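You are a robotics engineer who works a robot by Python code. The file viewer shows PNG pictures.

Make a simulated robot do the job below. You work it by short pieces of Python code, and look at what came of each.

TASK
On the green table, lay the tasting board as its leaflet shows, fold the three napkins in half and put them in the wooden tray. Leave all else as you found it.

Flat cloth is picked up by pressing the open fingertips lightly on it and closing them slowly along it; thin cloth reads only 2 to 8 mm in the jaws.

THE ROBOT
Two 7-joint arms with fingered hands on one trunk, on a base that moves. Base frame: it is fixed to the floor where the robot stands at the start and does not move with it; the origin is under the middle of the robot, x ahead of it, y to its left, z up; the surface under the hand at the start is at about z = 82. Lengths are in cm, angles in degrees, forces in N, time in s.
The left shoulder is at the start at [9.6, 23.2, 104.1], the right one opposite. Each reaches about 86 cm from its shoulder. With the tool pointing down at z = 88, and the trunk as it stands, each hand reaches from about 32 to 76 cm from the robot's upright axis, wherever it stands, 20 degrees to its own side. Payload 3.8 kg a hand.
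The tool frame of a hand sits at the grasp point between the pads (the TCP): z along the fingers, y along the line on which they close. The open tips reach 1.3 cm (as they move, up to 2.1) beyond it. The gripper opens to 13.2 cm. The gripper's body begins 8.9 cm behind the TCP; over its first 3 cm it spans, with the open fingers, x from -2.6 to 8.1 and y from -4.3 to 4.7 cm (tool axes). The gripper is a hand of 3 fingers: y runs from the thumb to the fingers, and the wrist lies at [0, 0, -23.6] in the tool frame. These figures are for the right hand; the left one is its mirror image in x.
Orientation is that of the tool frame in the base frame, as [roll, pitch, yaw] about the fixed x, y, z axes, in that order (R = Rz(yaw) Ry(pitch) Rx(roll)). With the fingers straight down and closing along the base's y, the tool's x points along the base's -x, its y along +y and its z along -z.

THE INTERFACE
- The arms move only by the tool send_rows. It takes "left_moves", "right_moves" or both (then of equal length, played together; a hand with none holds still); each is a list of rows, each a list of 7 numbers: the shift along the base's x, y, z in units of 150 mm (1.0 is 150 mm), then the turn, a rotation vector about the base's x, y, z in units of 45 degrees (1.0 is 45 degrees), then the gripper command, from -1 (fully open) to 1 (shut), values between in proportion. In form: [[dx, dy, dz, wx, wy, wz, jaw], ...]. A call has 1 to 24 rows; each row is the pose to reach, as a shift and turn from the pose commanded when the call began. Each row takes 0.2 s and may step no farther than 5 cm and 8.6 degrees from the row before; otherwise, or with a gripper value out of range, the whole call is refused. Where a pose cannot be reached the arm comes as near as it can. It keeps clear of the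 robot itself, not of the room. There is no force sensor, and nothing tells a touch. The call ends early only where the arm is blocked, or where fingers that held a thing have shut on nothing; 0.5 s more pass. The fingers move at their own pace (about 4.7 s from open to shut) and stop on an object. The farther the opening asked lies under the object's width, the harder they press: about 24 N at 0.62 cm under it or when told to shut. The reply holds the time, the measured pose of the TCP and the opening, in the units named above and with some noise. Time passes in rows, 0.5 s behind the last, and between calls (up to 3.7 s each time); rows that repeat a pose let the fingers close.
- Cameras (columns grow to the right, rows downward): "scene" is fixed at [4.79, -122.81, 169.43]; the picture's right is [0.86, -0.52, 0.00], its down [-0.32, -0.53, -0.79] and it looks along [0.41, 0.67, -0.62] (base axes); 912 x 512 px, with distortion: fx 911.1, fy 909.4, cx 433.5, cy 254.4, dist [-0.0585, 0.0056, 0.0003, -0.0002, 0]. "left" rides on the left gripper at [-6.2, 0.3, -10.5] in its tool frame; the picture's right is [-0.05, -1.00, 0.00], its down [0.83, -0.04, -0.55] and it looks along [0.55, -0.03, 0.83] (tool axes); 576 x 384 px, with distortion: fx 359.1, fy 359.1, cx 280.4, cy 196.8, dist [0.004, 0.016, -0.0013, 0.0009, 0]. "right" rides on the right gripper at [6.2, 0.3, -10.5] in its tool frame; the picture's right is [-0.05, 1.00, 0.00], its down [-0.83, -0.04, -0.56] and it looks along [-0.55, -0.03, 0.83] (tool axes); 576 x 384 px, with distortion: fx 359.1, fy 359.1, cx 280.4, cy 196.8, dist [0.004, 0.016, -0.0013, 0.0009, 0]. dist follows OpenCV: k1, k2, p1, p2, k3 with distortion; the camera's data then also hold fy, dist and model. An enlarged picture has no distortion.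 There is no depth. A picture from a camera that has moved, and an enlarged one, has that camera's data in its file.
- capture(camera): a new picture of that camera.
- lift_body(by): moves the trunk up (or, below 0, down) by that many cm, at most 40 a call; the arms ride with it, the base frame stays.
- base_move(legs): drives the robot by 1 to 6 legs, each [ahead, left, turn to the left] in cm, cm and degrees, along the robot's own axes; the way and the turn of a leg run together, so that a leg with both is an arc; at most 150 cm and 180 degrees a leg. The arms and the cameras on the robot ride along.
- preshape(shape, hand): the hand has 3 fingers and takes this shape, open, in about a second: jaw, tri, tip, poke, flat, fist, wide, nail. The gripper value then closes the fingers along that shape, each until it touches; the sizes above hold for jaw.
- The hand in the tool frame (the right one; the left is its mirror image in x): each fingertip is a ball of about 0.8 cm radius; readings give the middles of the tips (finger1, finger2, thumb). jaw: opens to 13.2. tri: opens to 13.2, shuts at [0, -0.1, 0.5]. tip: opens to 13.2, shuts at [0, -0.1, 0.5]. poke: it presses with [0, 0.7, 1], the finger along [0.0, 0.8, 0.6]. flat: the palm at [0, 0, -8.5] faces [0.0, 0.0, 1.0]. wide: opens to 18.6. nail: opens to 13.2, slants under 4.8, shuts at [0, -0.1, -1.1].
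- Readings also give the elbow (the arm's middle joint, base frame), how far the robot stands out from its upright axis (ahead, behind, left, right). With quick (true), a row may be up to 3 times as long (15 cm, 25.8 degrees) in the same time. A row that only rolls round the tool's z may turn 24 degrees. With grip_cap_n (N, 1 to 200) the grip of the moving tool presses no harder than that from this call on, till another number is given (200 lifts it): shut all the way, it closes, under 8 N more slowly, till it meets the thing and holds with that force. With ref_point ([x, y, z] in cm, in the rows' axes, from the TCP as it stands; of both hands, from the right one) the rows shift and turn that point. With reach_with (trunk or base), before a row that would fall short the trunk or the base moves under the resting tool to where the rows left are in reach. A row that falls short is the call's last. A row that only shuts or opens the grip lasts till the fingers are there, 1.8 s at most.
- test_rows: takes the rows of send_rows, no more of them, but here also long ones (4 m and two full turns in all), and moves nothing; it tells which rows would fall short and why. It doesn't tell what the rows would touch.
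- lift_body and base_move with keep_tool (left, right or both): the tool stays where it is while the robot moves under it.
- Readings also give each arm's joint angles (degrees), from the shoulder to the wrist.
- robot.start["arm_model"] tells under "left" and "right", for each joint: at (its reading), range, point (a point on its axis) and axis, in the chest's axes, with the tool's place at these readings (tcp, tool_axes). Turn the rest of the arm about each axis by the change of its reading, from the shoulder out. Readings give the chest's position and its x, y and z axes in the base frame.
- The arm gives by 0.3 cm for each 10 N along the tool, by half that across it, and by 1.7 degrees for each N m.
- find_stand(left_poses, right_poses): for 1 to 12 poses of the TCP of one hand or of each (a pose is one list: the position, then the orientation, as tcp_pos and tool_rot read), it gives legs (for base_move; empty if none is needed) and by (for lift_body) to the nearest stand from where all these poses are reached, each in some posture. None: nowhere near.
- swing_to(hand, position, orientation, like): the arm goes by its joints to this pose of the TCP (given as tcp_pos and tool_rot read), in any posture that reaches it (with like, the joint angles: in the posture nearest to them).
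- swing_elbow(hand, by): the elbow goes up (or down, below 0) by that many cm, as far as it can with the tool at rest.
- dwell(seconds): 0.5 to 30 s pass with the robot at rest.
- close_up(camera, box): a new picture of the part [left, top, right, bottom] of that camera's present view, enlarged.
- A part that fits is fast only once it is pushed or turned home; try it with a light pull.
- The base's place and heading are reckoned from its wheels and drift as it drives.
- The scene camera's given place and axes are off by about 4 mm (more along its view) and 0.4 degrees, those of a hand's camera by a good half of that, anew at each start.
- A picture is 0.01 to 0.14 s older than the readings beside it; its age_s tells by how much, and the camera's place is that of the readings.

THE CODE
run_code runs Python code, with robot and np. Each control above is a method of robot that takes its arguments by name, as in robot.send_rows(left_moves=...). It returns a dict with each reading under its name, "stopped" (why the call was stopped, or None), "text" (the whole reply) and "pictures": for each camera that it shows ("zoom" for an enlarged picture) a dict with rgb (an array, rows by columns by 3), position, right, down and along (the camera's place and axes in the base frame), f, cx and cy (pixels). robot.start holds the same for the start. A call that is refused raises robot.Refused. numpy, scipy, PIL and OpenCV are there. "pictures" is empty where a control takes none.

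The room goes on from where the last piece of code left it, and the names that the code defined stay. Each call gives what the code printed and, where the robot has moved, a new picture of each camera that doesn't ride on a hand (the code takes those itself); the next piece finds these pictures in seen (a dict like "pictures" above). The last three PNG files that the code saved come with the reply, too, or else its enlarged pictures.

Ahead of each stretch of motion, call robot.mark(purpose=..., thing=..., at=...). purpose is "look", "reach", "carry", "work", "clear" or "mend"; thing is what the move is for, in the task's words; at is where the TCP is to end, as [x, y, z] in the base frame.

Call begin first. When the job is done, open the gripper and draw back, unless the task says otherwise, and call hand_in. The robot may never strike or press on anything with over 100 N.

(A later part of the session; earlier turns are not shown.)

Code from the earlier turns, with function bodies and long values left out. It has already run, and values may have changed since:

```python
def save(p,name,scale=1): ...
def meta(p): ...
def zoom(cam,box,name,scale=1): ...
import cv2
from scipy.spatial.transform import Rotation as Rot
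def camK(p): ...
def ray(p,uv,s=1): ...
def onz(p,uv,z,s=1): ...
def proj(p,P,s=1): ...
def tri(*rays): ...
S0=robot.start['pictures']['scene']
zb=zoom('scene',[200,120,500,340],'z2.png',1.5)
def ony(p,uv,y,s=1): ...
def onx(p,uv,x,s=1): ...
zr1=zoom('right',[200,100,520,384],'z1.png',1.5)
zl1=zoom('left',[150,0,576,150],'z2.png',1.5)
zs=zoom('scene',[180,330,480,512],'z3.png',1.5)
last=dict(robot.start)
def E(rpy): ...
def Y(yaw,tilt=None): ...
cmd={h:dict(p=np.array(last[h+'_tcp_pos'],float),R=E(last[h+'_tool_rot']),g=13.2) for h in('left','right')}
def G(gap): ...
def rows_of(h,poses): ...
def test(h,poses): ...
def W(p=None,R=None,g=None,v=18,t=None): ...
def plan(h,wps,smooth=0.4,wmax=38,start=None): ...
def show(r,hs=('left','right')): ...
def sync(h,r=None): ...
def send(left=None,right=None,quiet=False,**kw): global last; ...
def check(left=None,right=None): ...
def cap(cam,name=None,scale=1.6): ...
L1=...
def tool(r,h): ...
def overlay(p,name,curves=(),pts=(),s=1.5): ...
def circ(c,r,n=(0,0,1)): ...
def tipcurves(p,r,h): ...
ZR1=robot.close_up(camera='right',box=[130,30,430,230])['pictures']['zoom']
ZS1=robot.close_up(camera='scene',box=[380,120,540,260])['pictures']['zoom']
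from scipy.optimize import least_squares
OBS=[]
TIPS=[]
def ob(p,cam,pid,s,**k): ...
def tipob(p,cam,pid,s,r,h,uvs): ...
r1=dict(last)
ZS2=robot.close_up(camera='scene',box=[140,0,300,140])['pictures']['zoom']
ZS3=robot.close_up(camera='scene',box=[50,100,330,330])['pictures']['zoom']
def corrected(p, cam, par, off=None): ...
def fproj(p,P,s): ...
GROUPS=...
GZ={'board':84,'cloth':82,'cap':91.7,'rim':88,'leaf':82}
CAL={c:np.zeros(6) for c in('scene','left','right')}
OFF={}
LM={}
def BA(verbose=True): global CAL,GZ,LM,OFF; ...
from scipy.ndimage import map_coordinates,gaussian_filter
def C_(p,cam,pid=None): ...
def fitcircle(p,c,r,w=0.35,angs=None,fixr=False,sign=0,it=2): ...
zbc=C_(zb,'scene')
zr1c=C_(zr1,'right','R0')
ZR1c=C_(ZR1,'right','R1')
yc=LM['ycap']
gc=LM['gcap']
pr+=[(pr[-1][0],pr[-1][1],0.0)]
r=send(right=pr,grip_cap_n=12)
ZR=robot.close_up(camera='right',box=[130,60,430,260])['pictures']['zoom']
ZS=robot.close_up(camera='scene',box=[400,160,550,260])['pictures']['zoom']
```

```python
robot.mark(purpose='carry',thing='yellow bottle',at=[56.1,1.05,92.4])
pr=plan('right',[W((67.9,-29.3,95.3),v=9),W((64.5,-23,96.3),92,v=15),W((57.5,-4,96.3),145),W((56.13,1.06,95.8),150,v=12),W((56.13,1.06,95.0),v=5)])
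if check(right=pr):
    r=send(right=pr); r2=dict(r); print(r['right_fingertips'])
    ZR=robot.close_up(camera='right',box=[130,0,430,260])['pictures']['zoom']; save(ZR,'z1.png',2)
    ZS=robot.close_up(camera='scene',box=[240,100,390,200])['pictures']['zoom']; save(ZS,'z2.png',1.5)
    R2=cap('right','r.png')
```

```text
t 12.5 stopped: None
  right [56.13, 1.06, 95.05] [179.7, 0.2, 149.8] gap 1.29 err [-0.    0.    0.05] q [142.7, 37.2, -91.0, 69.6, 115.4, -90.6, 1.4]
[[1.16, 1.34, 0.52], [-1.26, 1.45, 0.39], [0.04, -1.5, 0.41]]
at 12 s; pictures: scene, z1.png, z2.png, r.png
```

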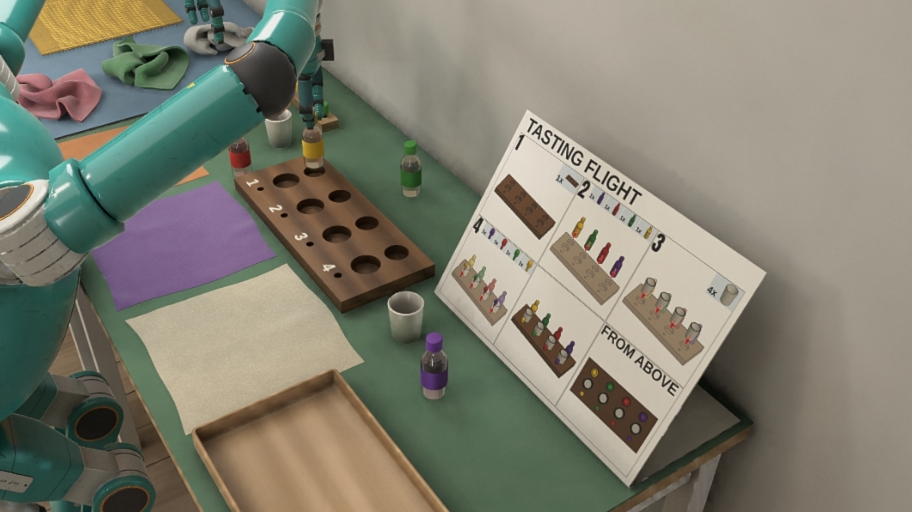

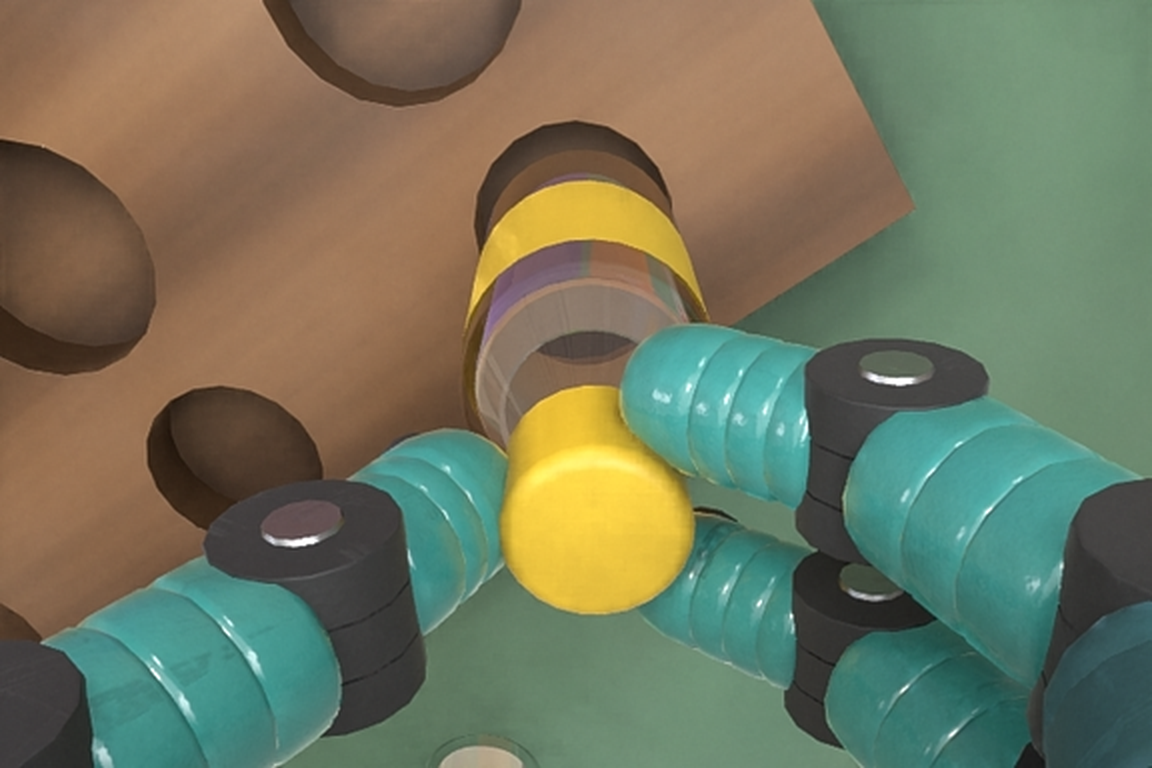

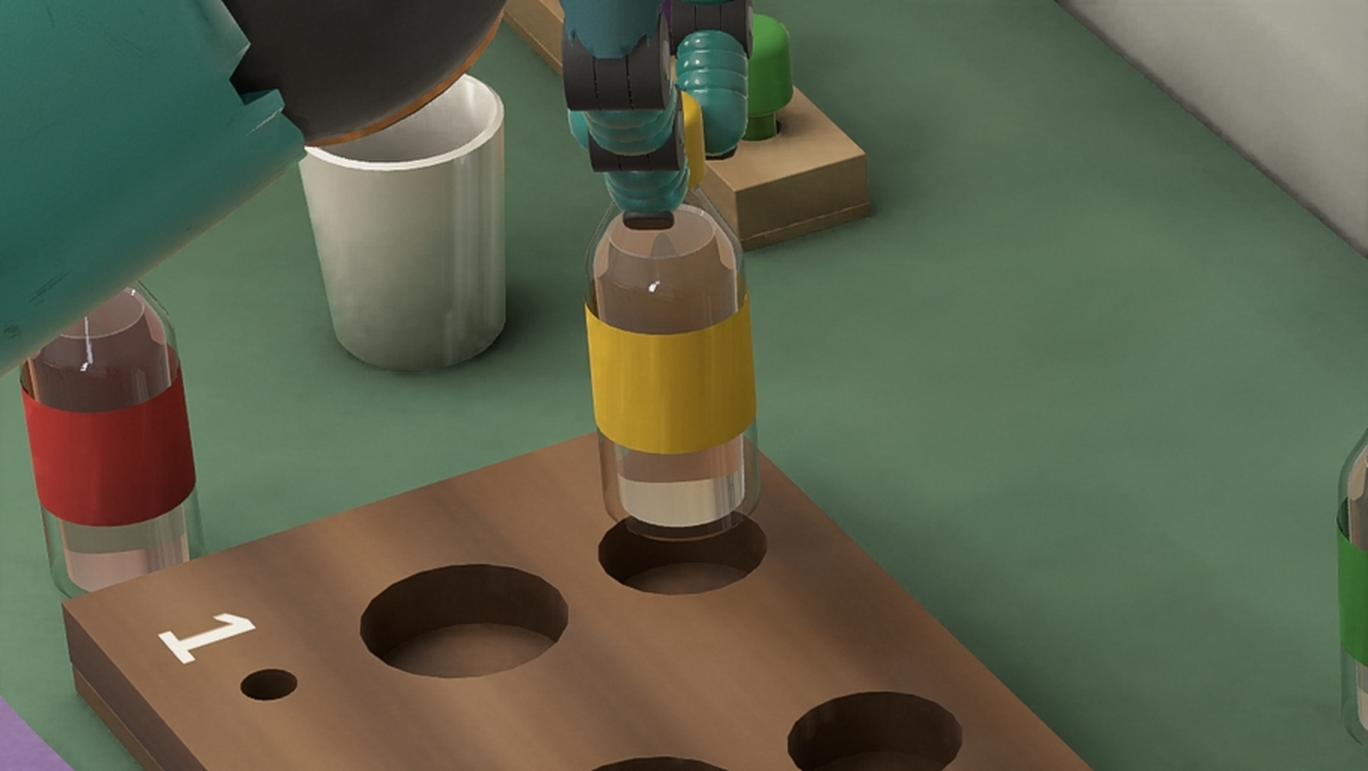

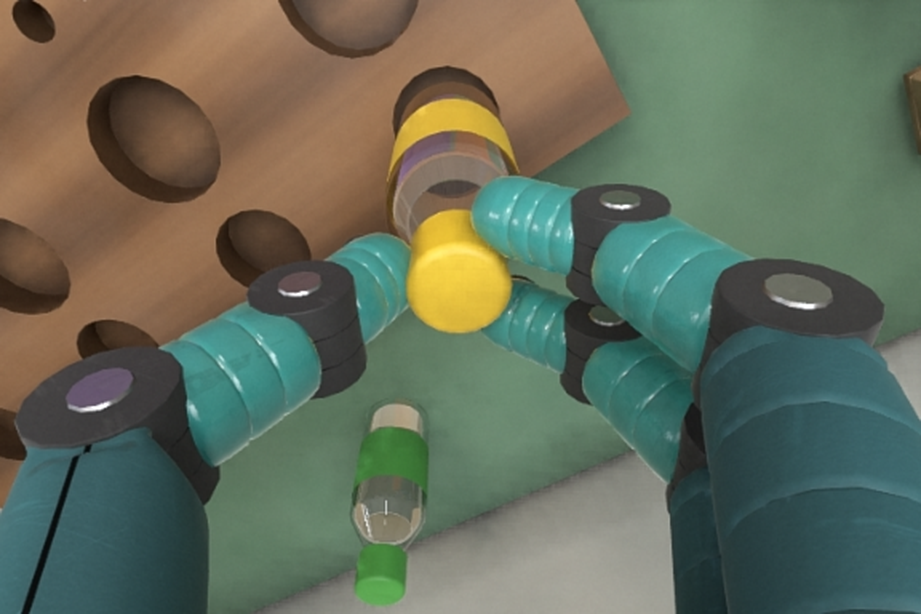

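```python
def edgepts(p,c,r,angs=None,w=0.3,chan=None,minq=0.0):
    key='_sm'
    if key not in p: 
        img=np.asarray(p['rgb'],float); p[key]=np.stack([gaussian_filter(img[...,k],0.8) for k in range(3)],-1)
    img=p[key];out=[]
    for a in np.radians(np.arange(0,360,6) if angs is None else np.array(angs)):
        rr=np.linspace(r-w,r+w,61);P=np.array(c)+rr[:,None]*np.array([np.cos(a),np.sin(a),0]);uv=proj(p,P)
        if uv.min()<1 or uv[:,0].max()>img.shape[1]-2 or uv[:,1].max()>img.shape[0]-2: continue
        v=np.stack([map_coordinates(img[...,k],[uv[:,1],uv[:,0]],order=3,prefilter=False) for k in range(3)],-1)
        dv=np.gradient(v,axis=0);g=np.linalg.norm(dv,axis=1) if chan is None else dv@np.array(chan,float)
        i=np.argmax(g[2:-2])+2
        if g[i]>minq: out.append(uv[i])
    return np.array(out).reshape(-1,2)
def backz(p,uv,z):
    K,d,R,c=camK(p);n=cv2.undistortPoints(np.array(uv,float).reshape(-1,1,2),K,d).reshape(-1,2)
    v=np.c_[n,np.ones(len(n))]@R;return c+v*((z-c[2])/v[:,2])[:,None]
def radres(p,uv,c,r): 
    if len(uv)==0: return np.zeros(0)
    return np.linalg.norm(backz(p,uv,c[2])[:,:2]-np.array(c)[:2],axis=1)-r
def facing(p,c,half=70,step=5,back=False):
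    d=p['position']-np.array(c);a=np.degrees(np.arctan2(d[1],d[0]))+(180 if back else 0);return np.arange(a-half,a+half+1,step)
ZB=84.29
H={};RH={'b':1.88,'c':2.285,'p':0.6}
zs3c=C_(ZS3,'scene')
for k in '1234':
    for n in('b','cup','peg'):
        H[n+k]=fitcircle(zs3c if (n=='peg' and k in'12') else zbc,np.r_[LM[n+k][:2],ZB],RH[n[0]],w=.25)[0]
print(H)
def locate(p,cam,holes=None,off0=None,verbose=True):
    # pose error of a hand picture from the board's holes
    off=np.zeros(6) if off0 is None else off0.copy()
    for w in(0.6,0.3,0.15):
        q=corrected(p,cam,CAL[cam],off);E_={}
        for n in(holes or H):
            if (np.array(H[n])-q['position'])@q['along']<3: continue
            e=edgepts(q,H[n],RH[n[0]],w=min(w,.45) if n[0]=='p' else w)
            if len(e)>8: E_[n]=e
        p['_sm']=q.get('_sm')
        def f(o):
            q=corrected(p,cam,CAL[cam],o)
            return np.concatenate([radres(q,e,H[n],RH[n[0]])/0.03 for n,e in E_.items()]+[o[:3]/0.5,o[3:]/0.05])
        s=least_squares(f,off,loss='cauchy');off=s.x
    if verbose: print('off',off,'holes',list(E_),'inliers',int((np.abs(s.fun)<1).sum()),'of',len(s.fun))
    return off
o2=locate(R2,'right',off0=np.array([-.1,-.3,-.1,0,0,0]));OFF['R2']=o2
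# label geometry from the standing red / green bottles (scene)
ZSc=C_(ZS,'scene');ZRc=C_(ZR,'right','R2')
g=C_(ZS1,'scene')
for dz in(87.3,84.4):
    e=edgepts(g,[*LM['gcap'][:2],dz],1.75,facing(g,LM['gcap'],80),w=.3)
    s=least_squares(lambda x:radres(g,e,[LM['gcap'][0]+x[2]*.86,LM['gcap'][1]-x[2]*.5,x[0]],x[1]),[dz,1.75,0],loss='cauchy',f_scale=.03);print(s.x)
hb=H['b1']
cur=[circ([hb[0],hb[1],z+3.38],1.76) for z in(87.3,84.4,82.1)]+[circ(H[n],RH[n[0]]) for n in('b1','b2','cup1','cup2')]
overlay(ZRc,'z1.png',cur,s=2);overlay(ZSc,'z2.png',cur,s=1.5)
```

```text
{'b1': array([56.07,  0.87, 84.29]), 'cup1': array([50.67,  0.68, 84.29]), 'peg1': array([45.96,  0.53, 84.29]), 'b2': array([56.38, -8.18, 84.29]), 'cup2': array([50.97, -8.37, 84.29]), 'peg2': array([46.28, -8.51, 84.29]), 'b3': array([ 56.69, -17.22,  84.29]), 'cup3': array([ 51.28, -17.41,  84.29]), 'peg3': array([ 46.59, -17.56,  84.29]), 'b4': array([ 57.  , -26.25,  84.29]), 'cup4': array([ 51.59, -26.44,  84.29]), 'peg4': array([ 46.89, -26.6 ,  84.29])}
off [ 0.28 -0.19 -0.23 -0.28 -0.03  0.09] holes ['b1', 'cup1', 'b2', 'cup2', 'peg2', 'b3', 'cup3', 'b4'] inliers 269 of 379
[87.37  1.82  0.05]
[84.36  1.79  0.01]
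at 12 s; pictures: z1.png, z2.png
```

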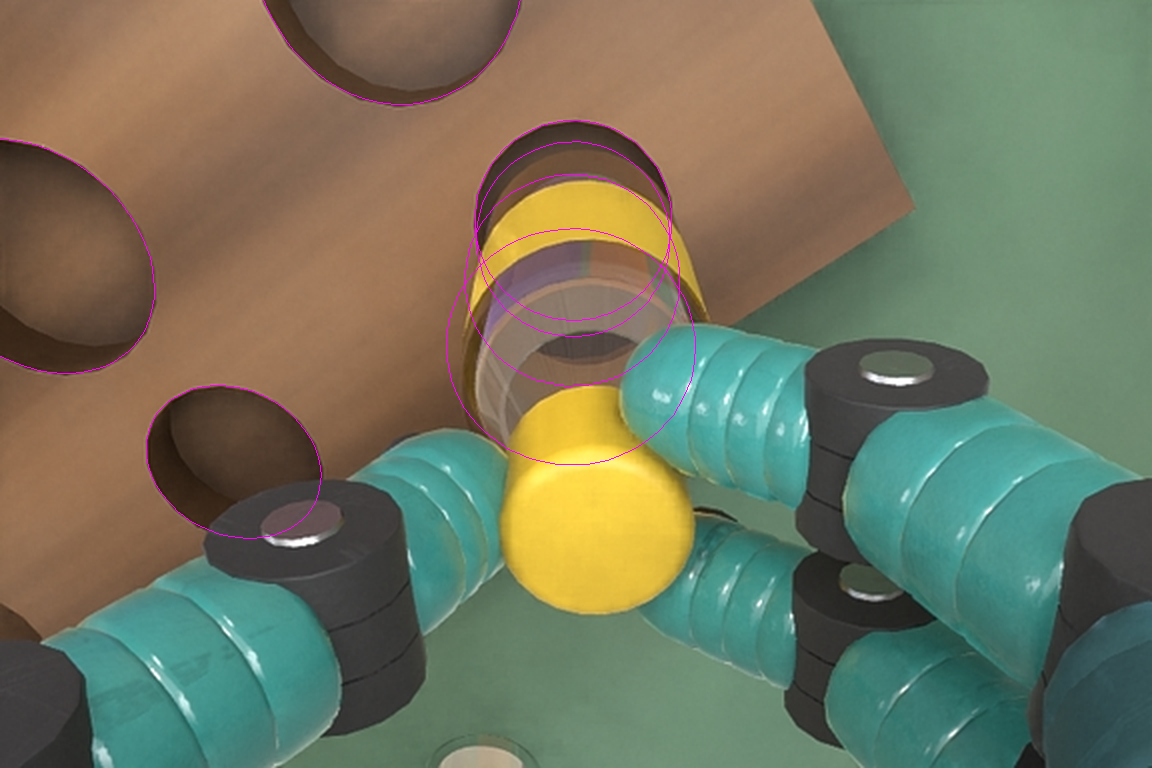

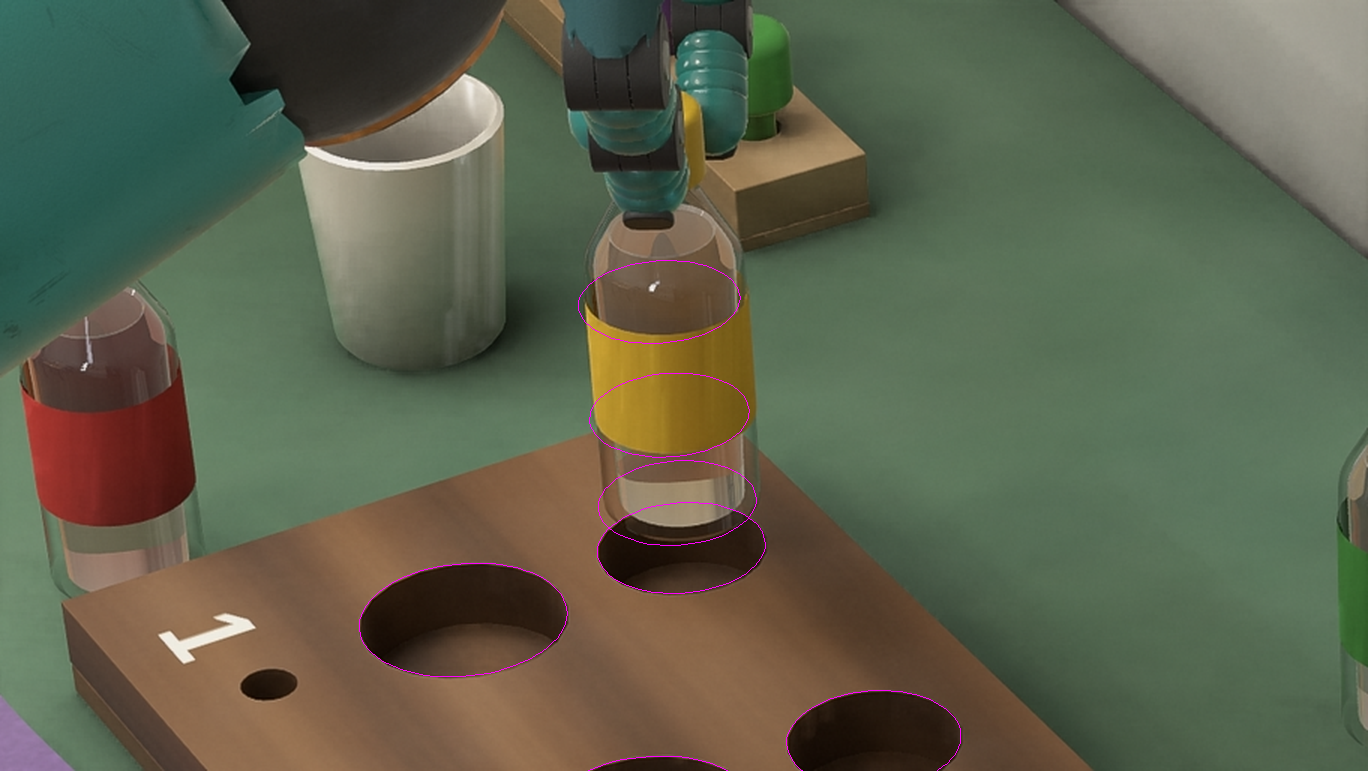

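```python
def fitbody(views,rings,b0,t0=(0,0),zs=0.15,ws=(0.4,0.2,0.12),tprior=0.05):
    # rings: (view index, height, radius, angles)
    x=np.r_[b0,t0].astype(float)
    cen=lambda x,h:np.array([x[0]+x[3]*h,x[1]+x[4]*h,x[2]+h])
    for w in ws:
        Es=[edgepts(views[i],cen(x,h),r,a,w=w) for i,h,r,a in rings]
        def f(x):
            out=[]
            for (i,h,r,a),e in zip(rings,Es):
                if len(e)==0: continue
                c=cen(x,h);P=backz(views[i],e,c[2]); 
                for _ in range(2):
                    zz=c[2]-(P[:,0]-c[0])*x[3]-(P[:,1]-c[1])*x[4];P=backz(views[i],e,zz)
                out.append((np.linalg.norm(P-c,axis=1)-r)/0.03)
            return np.concatenate(out+[[(x[2]-b0[2])/zs],x[3:]/tprior])
        s=least_squares(f,x,loss='cauchy');x=s.x
    print('bottom',x[:3],'tilt deg',np.degrees(x[3:]),'inl',int((np.abs(s.fun)<1.5).sum()),len(s.fun))
    return x,[circ(cen(x,h),r,(x[3],x[4],1)) for i,h,r,a in rings]
def bottlefit(Zh,Zs,b0):
    views=[Zh]+([Zs] if Zs is not None else [])
    rings=[(0,5.37,1.8,facing(Zh,b0,55)),(0,2.36,1.8,facing(Zh,b0,55))]
    if Zs is not None: rings+=[(1,5.37,1.8,facing(Zs,b0,80)),(1,2.36,1.8,facing(Zs,b0,80))]
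    return fitbody(views,rings,b0)
x,cur=bottlefit(ZRc,ZSc,np.array([56.2,0.9,85.35]));print('hole',H['b1'])
overlay(ZRc,'z1.png',cur+[circ(x[:3]+9.75*np.r_[x[3:],1],1.05),circ(x[:3]+.1*np.r_[x[3:],1],1.75)],s=2)
```

```text
bottom [56.24  0.94 85.41] tilt deg [0.73 0.47] inl 108 115
hole [56.07  0.87 84.29]
at 12 s; pictures: z1.png
```

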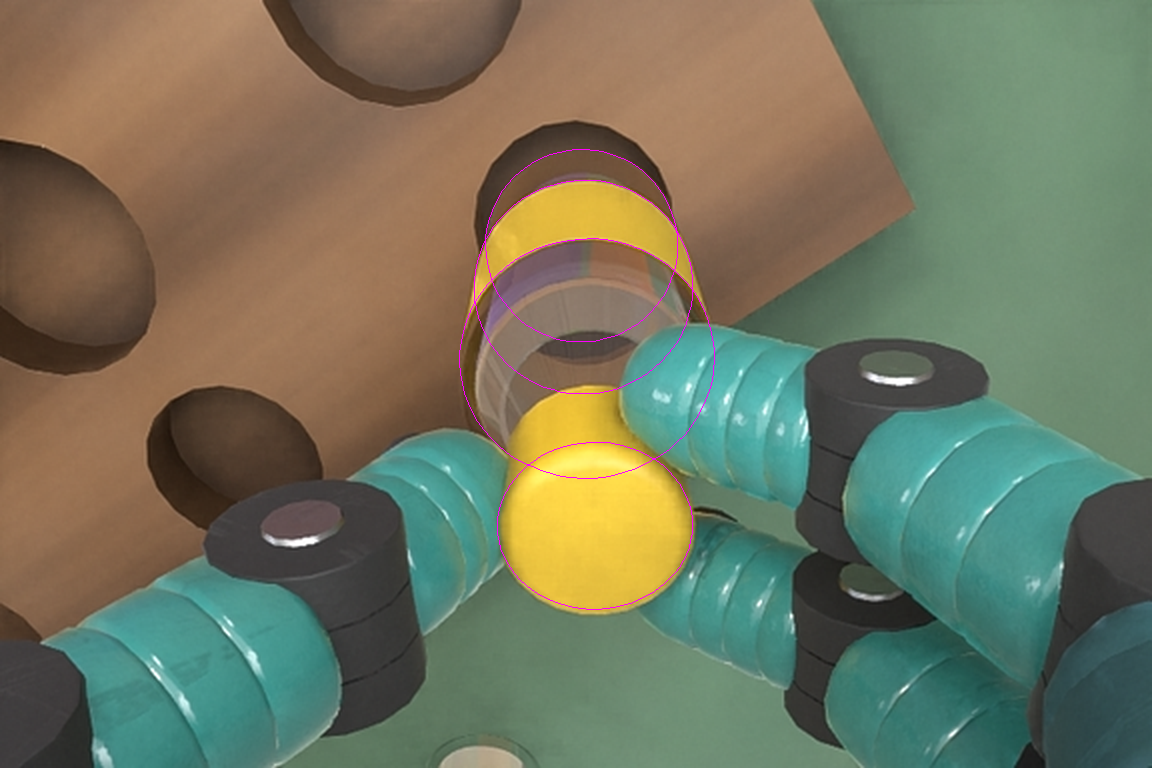

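```python
for n in('b2','cup1','cup2'):
    q=ZSc
    best=[]
    e=edgepts(q,np.r_[H[n][:2],82.7],RH[n[0]],facing(q,H[n],30,3,back=True),w=.5)
    s=least_squares(lambda z:radres(q,e,np.r_[H[n][:2],z[0]],RH[n[0]]),[82.7],loss='cauchy',f_scale=.03);print(n,'floor',s.x)
zl1c=C_(zl1,'left','L0');L1c=C_(L1,'left','L1')
print('red cap',onz(zl1c,(138,78),91.9,1.5))
rb=np.r_[onz(zl1c,(138,78),91.9,1.5)[:2],82.0]
x,cur=fitbody([ZSc,L1c],[(0,5.37,1.8,facing(ZSc,rb,80)),(0,2.36,1.8,facing(ZSc,rb,80)),(1,5.37,1.8,facing(L1c,rb,70)),(1,2.36,1.8,facing(L1c,rb,70))],rb,zs=0.03,tprior=1e-4)
RED=x[:3].copy()
zp=C_(zs,'scene');pb=np.r_[onz(zp,(1124,31),91.9,1.5)[:2],82.0];print(pb)
x,cur=fitbody([zp],[(0,5.37,1.8,facing(zp,pb,80)),(0,2.36,1.8,facing(zp,pb,80))],pb,zs=0.02,tprior=1e-4);PUR=x[:3].copy()
R2c=C_(R2,'right','R2');gb=np.r_[LM['gcap'][:2],82]
x,cur=fitbody([g,R2c],[(0,5.37,1.8,facing(g,gb,80)),(0,2.36,1.8,facing(g,gb,80)),(1,5.37,1.8,facing(R2c,gb,70)),(1,2.36,1.8,facing(R2c,gb,70))],gb,zs=0.1,tprior=1e-4);GRN=x[:3].copy()
```

```text
b2 floor [82.69]
cup1 floor [82.68]
cup2 floor [82.7]
red cap [46.06  9.74 91.9 ]
bottom [46.08  9.71 82.04] tilt deg [ 0. -0.] inl 96 125
[ 47.98 -52.23  82.  ]
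bottom [ 47.96 -52.23  82.  ] tilt deg [-0. -0.] inl 63 69
bottom [ 68.65 -10.58  81.94] tilt deg [ 0. -0.] inl 99 127
at 12 s; pictures: none, as the robot has not moved
```

```python
def hold(h,g,n=1):
    c=cmd[h];return [(c['p'].copy(),c['R'],g)]*n
robot.mark(purpose='carry',thing='yellow bottle',at=[55.96,0.99,92.3])
r=send(right=plan('right',[W((55.96,0.99,94.5),v=3),W((55.96,0.99,92.3),v=3.5)]))
ZS=robot.close_up(camera='scene',box=[240,100,390,200])['pictures']['zoom']; save(ZS,'z2.png',1)
ZSc=C_(ZS,'scene');b0=np.r_[H['b1'][:2],82.7]
x,cur=fitbody([ZSc],[(0,5.37,1.8,facing(ZSc,b0,80)),(0,2.36,1.8,facing(ZSc,b0,80))],b0,zs=0.05,tprior=.02)
if not r['stopped'] and abs(r['right_tcp_pos'][2]-92.3)<0.15 and np.linalg.norm(x[:2]-b0[:2])<0.25:
    robot.mark(purpose='clear',thing='yellow bottle',at=[55.96,0.99,95.6])
    send(right=hold('right',4.2))
    robot.mark(purpose='reach',thing='red bottle',at=[45.8,9.75,94.3])
    r=send(right=plan('right',[W((55.96,0.99,95.8),v=10),W((45.8,9.75,95.8),v=15),W((45.8,9.75,94.3),v=7)]))
    R3=cap('right','r.png')
    ZR=robot.close_up(camera='right',box=[130,0,430,260])['pictures']['zoom']; save(ZR,'z1.png',2)
```

```text
t 14.2 stopped: None
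  right [56.0, 1.01, 92.37] [179.7, 0.2, 149.7] gap 1.32 err [0.04 0.02 0.07] q [140.3, 37.7, -91.3, 72.5, 113.6, -87.9, 3.0]
bottom [56.13  0.92 82.7 ] tilt deg [0.72 0.67] inl 63 69
t 15.5 stopped: None
  right [55.97, 0.99, 92.26] [179.8, 0.2, 149.8] gap 4.22 err [ 0.01  0.   -0.04] q [140.2, 37.7, -91.3, 72.7, 113.6, -87.8, 3.1]
t 18.0 stopped: None
  right [45.8, 9.82, 94.27] [179.9, 0.1, 149.7] gap 4.29 err [ 0.    0.07 -0.03] q [147.6, 29.9, -89.1, 81.6, 118.5, -85.8, 20.8]
at 18 s; pictures: scene, z2.png, r.png, z1.png
```

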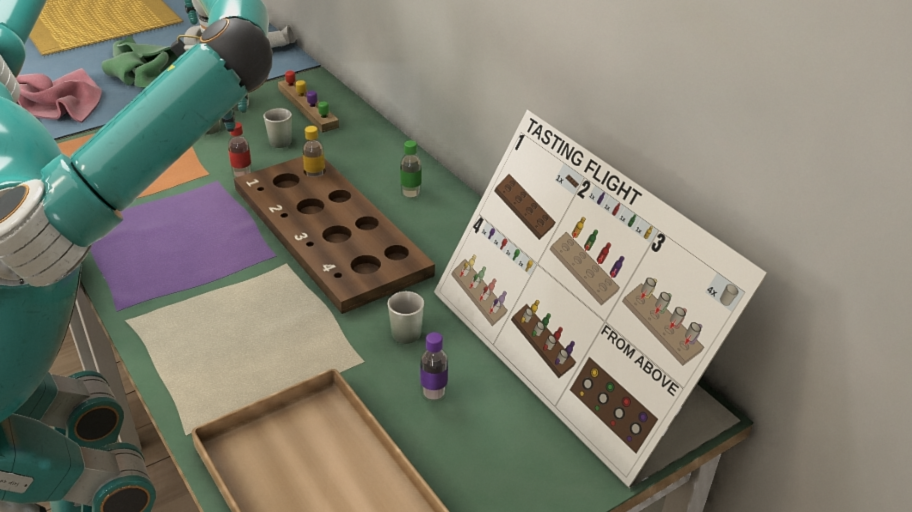

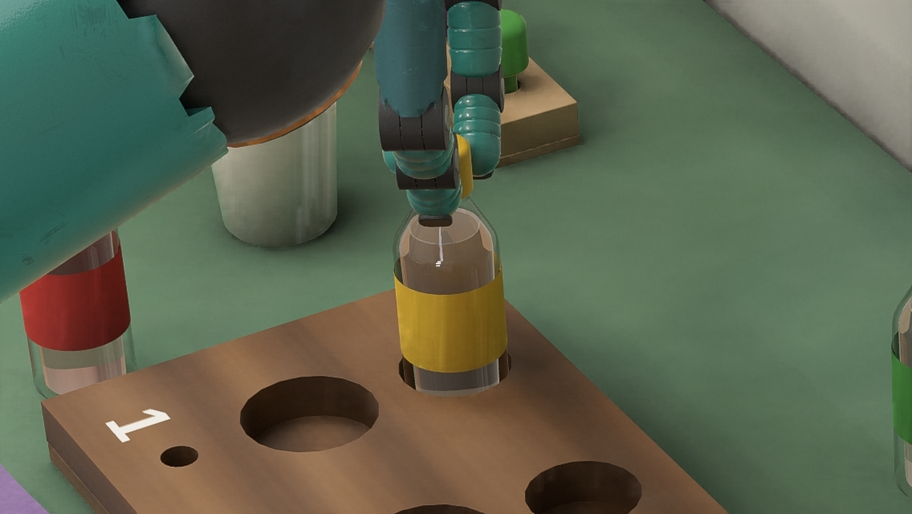

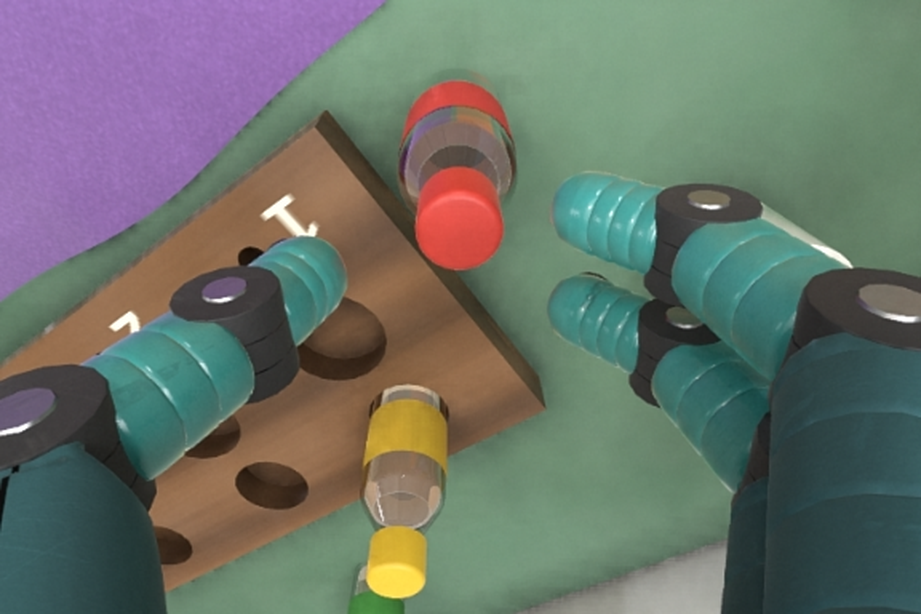

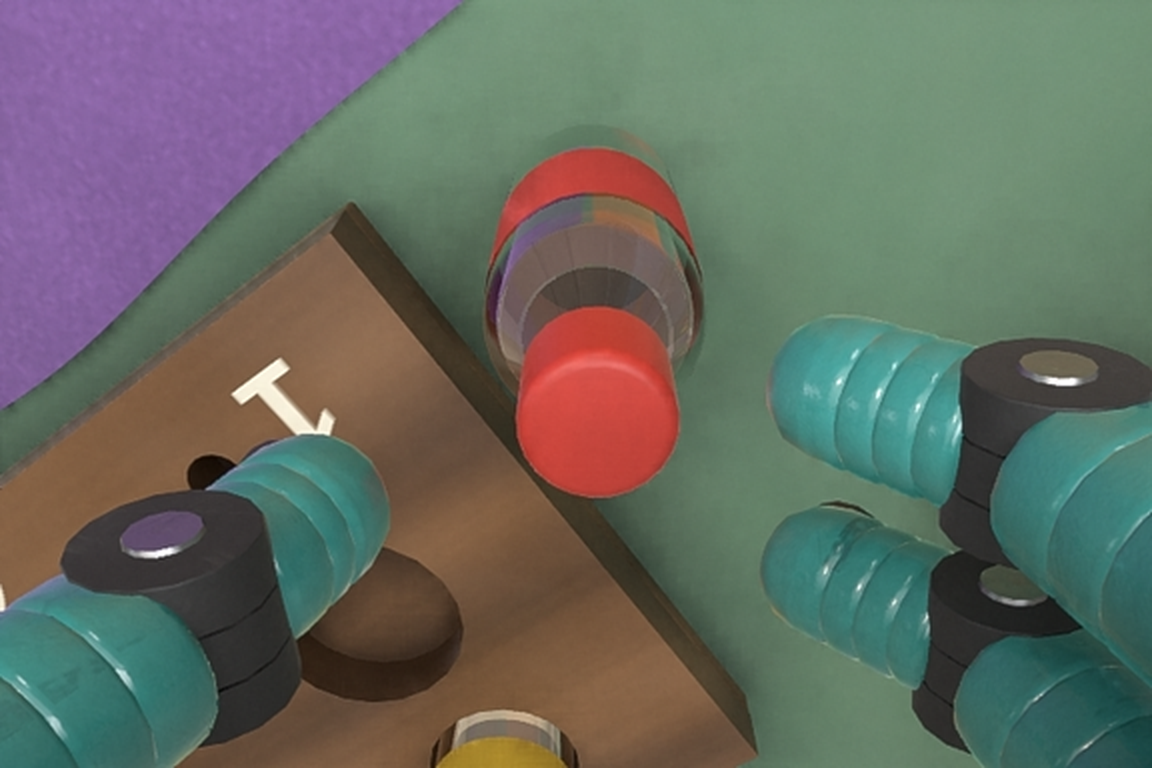

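```python
def bottle_goal(Rp,Zp,h,b0,off0,pid,yawR=None):
    o=locate(Rp,h,off0=off0);OFF[pid]=o
    q=C_(Zp,h,pid)
    rings=[(0,5.37,1.8,facing(q,b0,55)),(0,2.36,1.8,facing(q,b0,55)),(0,9.8,1.03,facing(q,b0,90,back=True))]
    x,cur=fitbody([q],rings,b0,zs=0.05,tprior=1e-4)
    overlay(q,'z1.png',cur,s=2)
    R=cmd[h]['R']
    goal=x[:3]+[0,0,9.95-0.5]-R.apply([0.12,0.10,0])-o[:3]
    print('goal',goal);return goal
goal=bottle_goal(R3,ZR,'right',RED,OFF['R2'],'R3')
```

```text
off [ 0.43 -0.06 -0.34 -0.45  0.    0.01] holes ['b1', 'cup1', 'peg1', 'b2', 'cup2', 'peg2', 'b3', 'cup3', 'b4', 'cup4'] inliers 230 of 554
bottom [46.25  9.85 81.9 ] tilt deg [0. 0.] inl 79 86
goal [45.87  9.76 91.69]
at 18 s; pictures: z1.png
```

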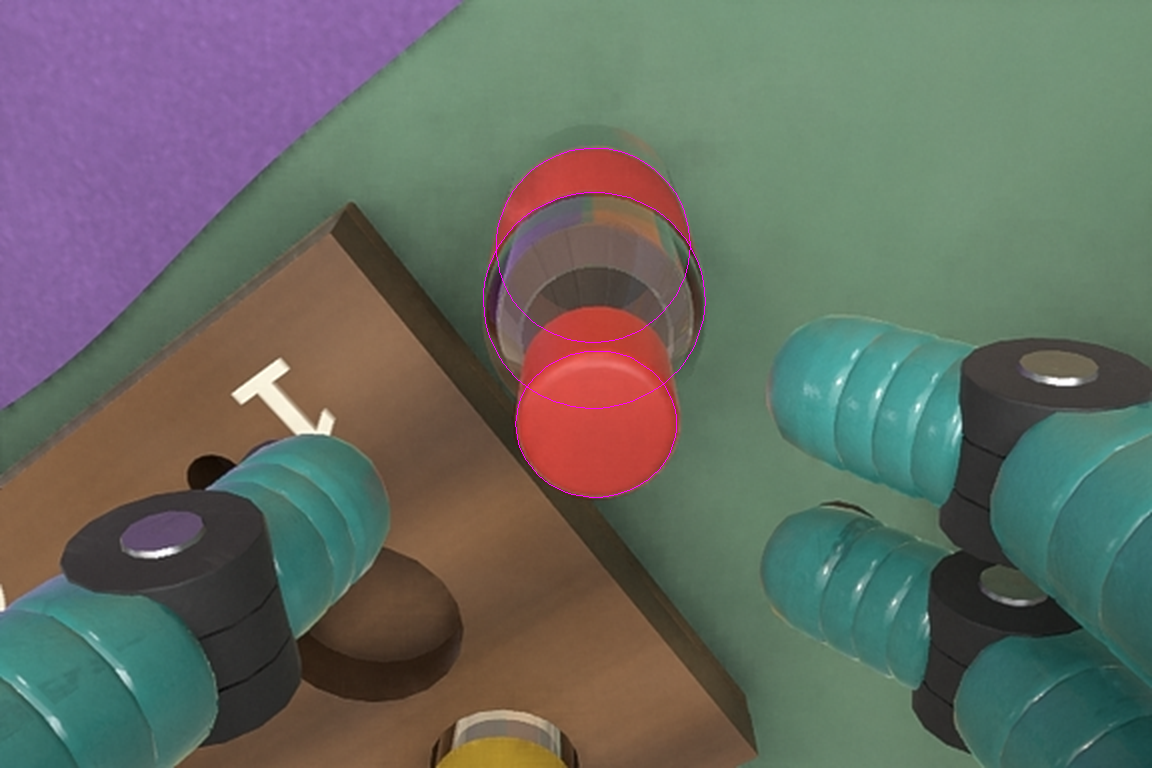

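```python
def grasp(h,goal,gpre,thing,cap_n=12,v=5):
    goal=np.array(goal,float)
    robot.mark(purpose='reach',thing=thing,at=goal.round(2).tolist())
    c=cmd[h]['p'];mid=np.r_[goal[:2],goal[2]+0.6*(c[2]-goal[2])]
    p=plan(h,[W(mid,v=v*1.3),W(goal,None,gpre,v=v)]);p+=[(p[-1][0],p[-1][1],0.0)]
    r=send(**{h:p},grip_cap_n=cap_n);print(r[h+'_fingertips']);return r
def box_around(p,P,hw,hh):
    u,v=proj(p,P);Hh,Ww=p['rgb'].shape[:2]
    l=int(np.clip(u-hw,0,Ww-2*hw));t=int(np.clip(v-hh,0,Hh-2*hh));return [l,t,l+2*hw,t+2*hh]
SC=C_(S0,'scene')
def szoom(P,hw=75,hh=45,name=None,s=1.3):
    z=robot.close_up(camera='scene',box=box_around(SC,P,hw,hh))['pictures']['zoom']
    if name: save(z,name,s)
    return C_(z,'scene')
def hzoom(h,box=(130,0,430,260)): return robot.close_up(camera=h,box=list(box))['pictures']['zoom']
def bottle_over(n,pid,off0):
    Rp=cap('right');o=locate(Rp,'right',off0=off0);OFF[pid]=o
    q=C_(hzoom('right'),'right',pid);t,R=tool(last,'right')
    b0=t+o[:3]+R.apply([.12,.1,9.45])
    zs_=szoom(b0+[0,0,3])
    x,cur=bottlefit(q,zs_,b0)
    cur+=[circ(x[:3]+9.75*np.r_[x[3:],1],1.05),circ(x[:3]+.1*np.r_[x[3:],1],1.75),circ(H[n],1.88)]
    overlay(q,'z1.png',cur,s=1.6);overlay(zs_,'z2.png',cur,s=1.2)
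    d=np.r_[H[n][:2]-x[:2],82.70-x[2]];print('shift',d);return d
r=grasp('right',[45.87,9.72,91.7],3.2,'red bottle')
if not r['stopped'] and 1.0<r['right_finger_gap']<1.8:
    robot.mark(purpose='carry',thing='red bottle',at=[56.64,-17.04,92.3])
    pr=plan('right',[W((45.87,9.72,95.8),v=9),W((48.5,-1,96.3)),W((56.64,-17.04,96.0)),W((56.64,-17.04,95.0),v=5)])
    r=send(right=pr)
    d=bottle_over('b3','R4',np.array([.1,-.33,-.2,-.28,-.03,.1]))
```

```text
t 20.7 stopped: None
  right [45.88, 9.74, 91.66] [179.9, 0.1, 149.7] gap 1.12 err [ 0.01  0.02 -0.04] q [145.2, 29.7, -89.9, 83.6, 116.3, -83.4, 21.9]
[[1.23, 1.43, 0.51], [-1.25, 1.42, 0.55], [-0.03, -1.38, 0.39]]
t 23.8 stopped: None
  right [56.71, -17.05, 95.0] [-180.0, 0.1, 149.8] gap 1.16 err [ 0.07 -0.01  0.  ] q [139.6, 63.6, -92.1, 85.5, 112.5, -92.0, -9.5]
off [ 0.01 -0.38 -0.21 -0.02 -0.11  0.17] holes ['b2', 'b3', 'cup3', 'b4', 'cup4', 'peg4'] inliers 230 of 280
bottom [ 56.5  -17.29  85.25] tilt deg [1.43 1.04] inl 105 115
shift [ 0.19  0.07 -2.55]
at 24 s; pictures: scene, z1.png, z2.png
```

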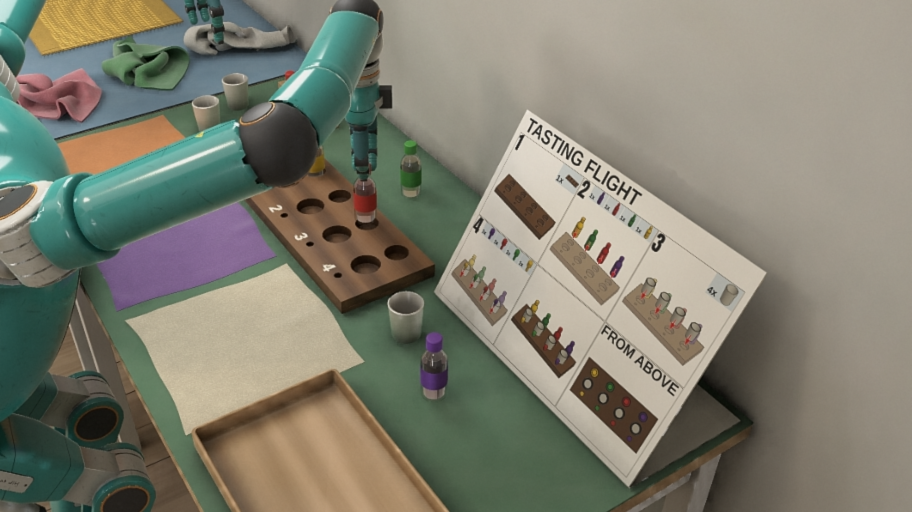

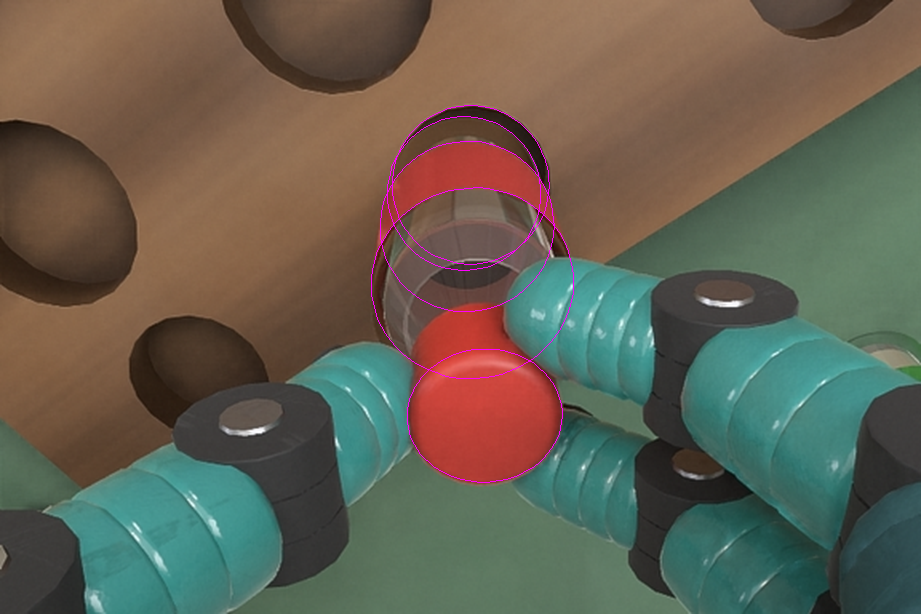

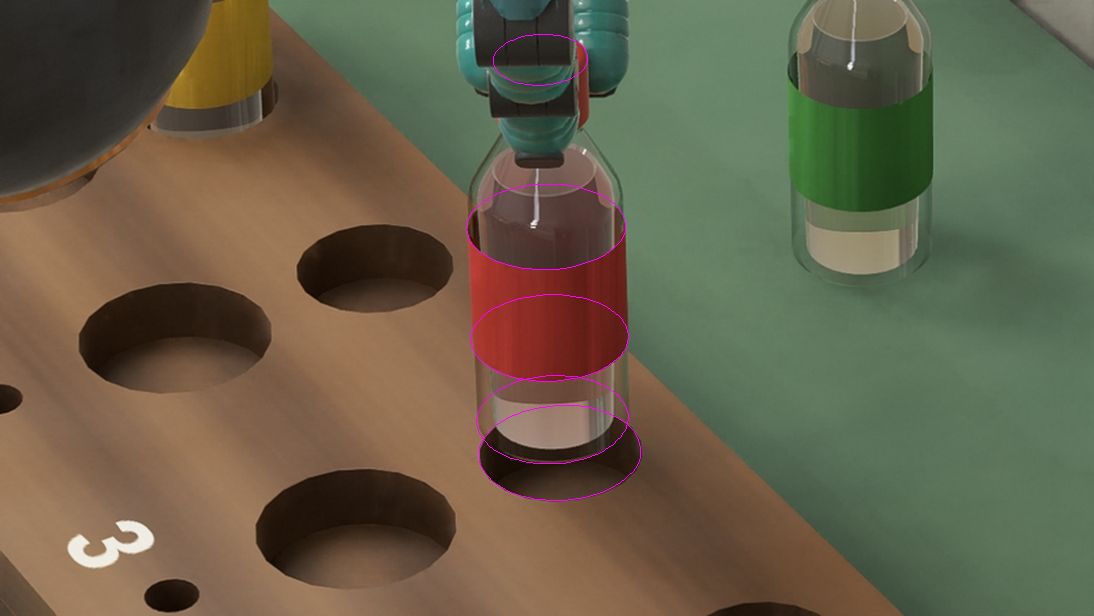

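```python
def insert(h,d,thing,vz=3.5,first=0.45):
    c=cmd[h]['p'];goal=c+d
    robot.mark(purpose='carry',thing=thing,at=goal.round(2).tolist())
    return send(**{h:plan(h,[W(np.r_[goal[:2],c[2]-first],v=3),W(goal,v=vz)])})
def release(h,gap,thing):
    robot.mark(purpose='clear',thing=thing,at=(cmd[h]['p']+[0,0,3]).round(2).tolist())
    return send(**{h:hold(h,gap)},quiet=True)
def bottle_in(n):
    b0=np.r_[H[n][:2],82.7];z=szoom(b0+[0,0,4],name='z2.png',s=1)
    x,cur=fitbody([z],[(0,5.37,1.8,facing(z,b0,80)),(0,2.36,1.8,facing(z,b0,80))],b0,zs=0.05,tprior=.02)
    return np.linalg.norm(x[:2]-b0[:2])<0.3
r=insert('right',np.array([.17,.05,-2.52]),'red bottle')
if not r['stopped'] and abs(r['right_tcp_pos'][2]-cmd['right']['p'][2])<0.15 and bottle_in('b3'):
    release('right',4.2,'red bottle');c=cmd['right']['p']
    pr=plan('right',[W(c+[0,0,3.2],v=10),W((66,-11.9,95.3),v=15),W((68.65,-10.42,94.1),v=8)])
    if check(right=pr):
        robot.mark(purpose='reach',thing='green bottle',at=[68.65,-10.42,94.1])
        r=send(right=pr)
        R5=cap('right','r.png');ZR=hzoom('right');save(ZR,'z1.png',2)
```

```text
t 25.2 stopped: None
  right [56.81, -16.94, 92.53] [-180.0, 0.2, 149.8] gap 1.16 err [-0.    0.05  0.05] q [137.1, 63.7, -92.3, 87.2, 110.9, -89.4, -8.6]
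bottom [ 56.69 -16.98  82.7 ] tilt deg [1.67 1.2 ] inl 57 69
t 28.9 stopped: None
  right [68.56, -10.4, 94.06] [179.9, 0.0, 149.9] gap 4.12 err [-0.09  0.02 -0.04] q [135.6, 29.5, -91.7, 25.4, 109.3, -98.8, -34.8]
at 29 s; pictures: scene, z2.png, r.png, z1.png
```

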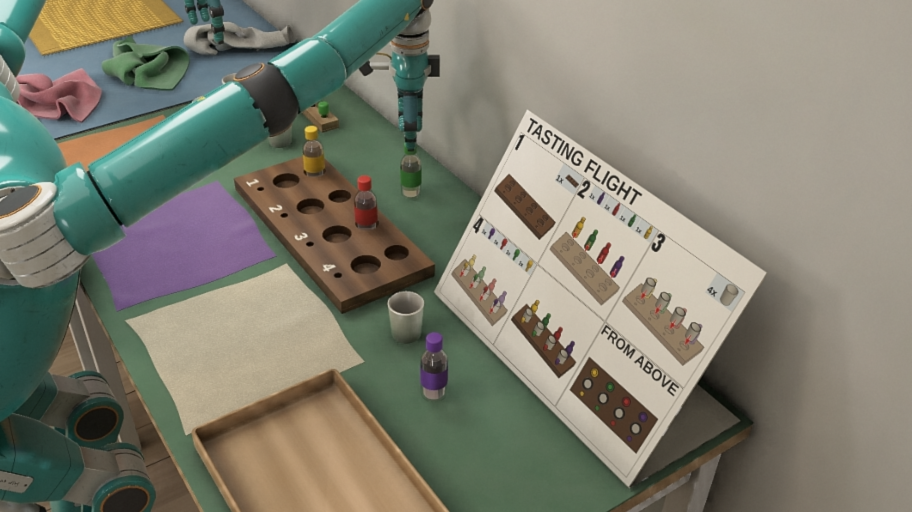

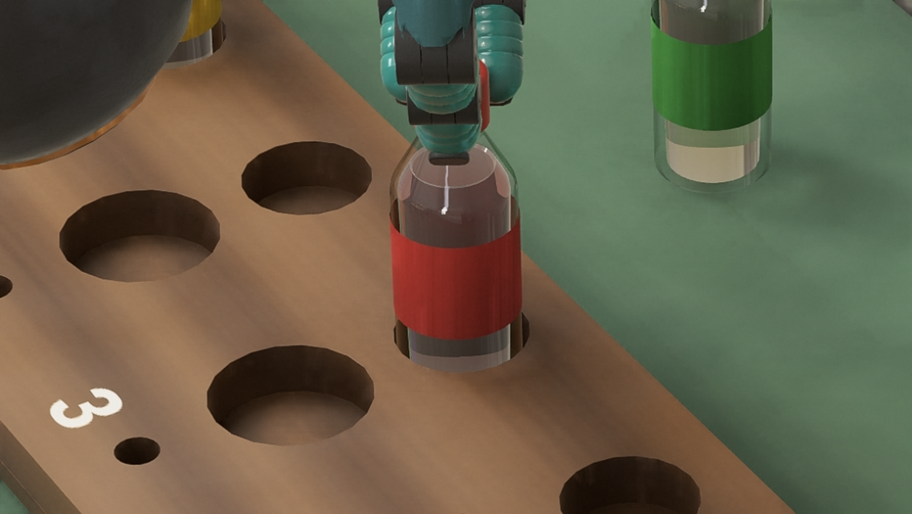

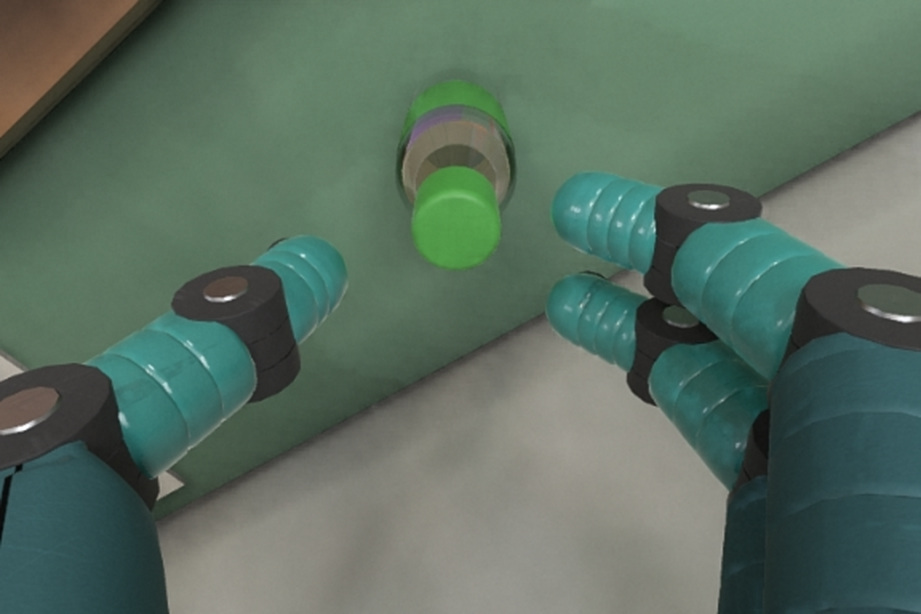

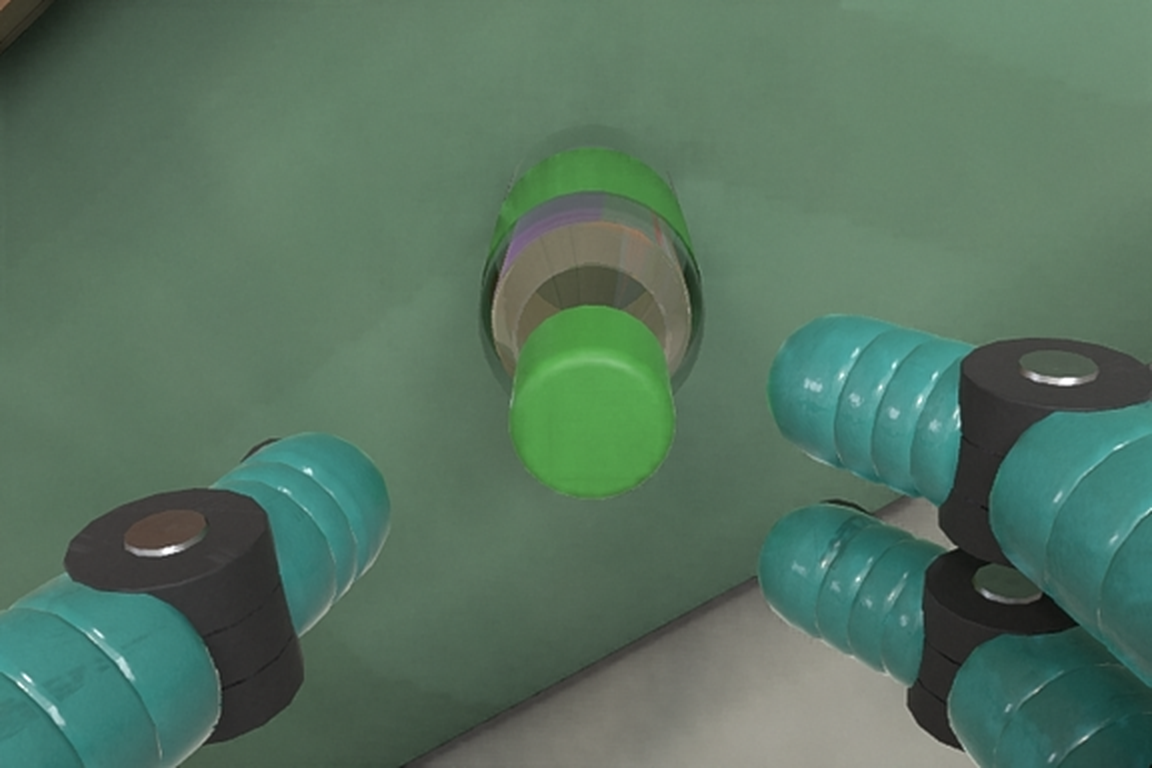

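```python
r=grasp('right',cmd['right']['p']+[-0.06,-0.16,-2.5],3.2,'green bottle')
if not r['stopped'] and 1.0<r['right_finger_gap']<1.8:
    c=cmd['right']['p']
    robot.mark(purpose='carry',thing='green bottle',at=[56.3,-8.0,92.3])
    pr=plan('right',[W(c+[-1,0.2,2.5],v=9),W((64,-9.4,95.6),v=12),W((56.35,-8.0,95.7),v=14),W((56.35,-8.0,94.9),v=5)])
    r=send(right=pr)
    d=bottle_over('b2','R6',np.array([.15,-.3,-.2,-.15,-.05,.1]))
```

```text
t 31.4 stopped: None
  right [68.63, -10.59, 91.54] [179.9, 0.1, 149.8] gap 1.16 err [ 0.04 -0.01 -0.06] q [133.4, 32.2, -91.2, 31.9, 108.5, -95.7, -31.7]
[[1.19, 1.54, 0.49], [-1.23, 1.29, 0.51], [0.05, -1.43, 0.45]]
t 33.5 stopped: None
  right [56.37, -8.02, 94.94] [180.0, -0.1, 149.8] gap 1.16 err [ 0.02 -0.02  0.04] q [141.1, 51.4, -91.3, 80.3, 114.2, -91.0, -2.2]
off [ 0.18 -0.2  -0.29 -0.41 -0.01  0.09] holes ['b1', 'b2', 'cup2', 'b3', 'cup3', 'peg3', 'b4', 'cup4'] inliers 246 of 373
bottom [56.32 -8.15 85.36] tilt deg [0.24 0.95] inl 107 115
shift [ 0.06 -0.03 -2.66]
at 34 s; pictures: scene, z1.png, z2.png
```

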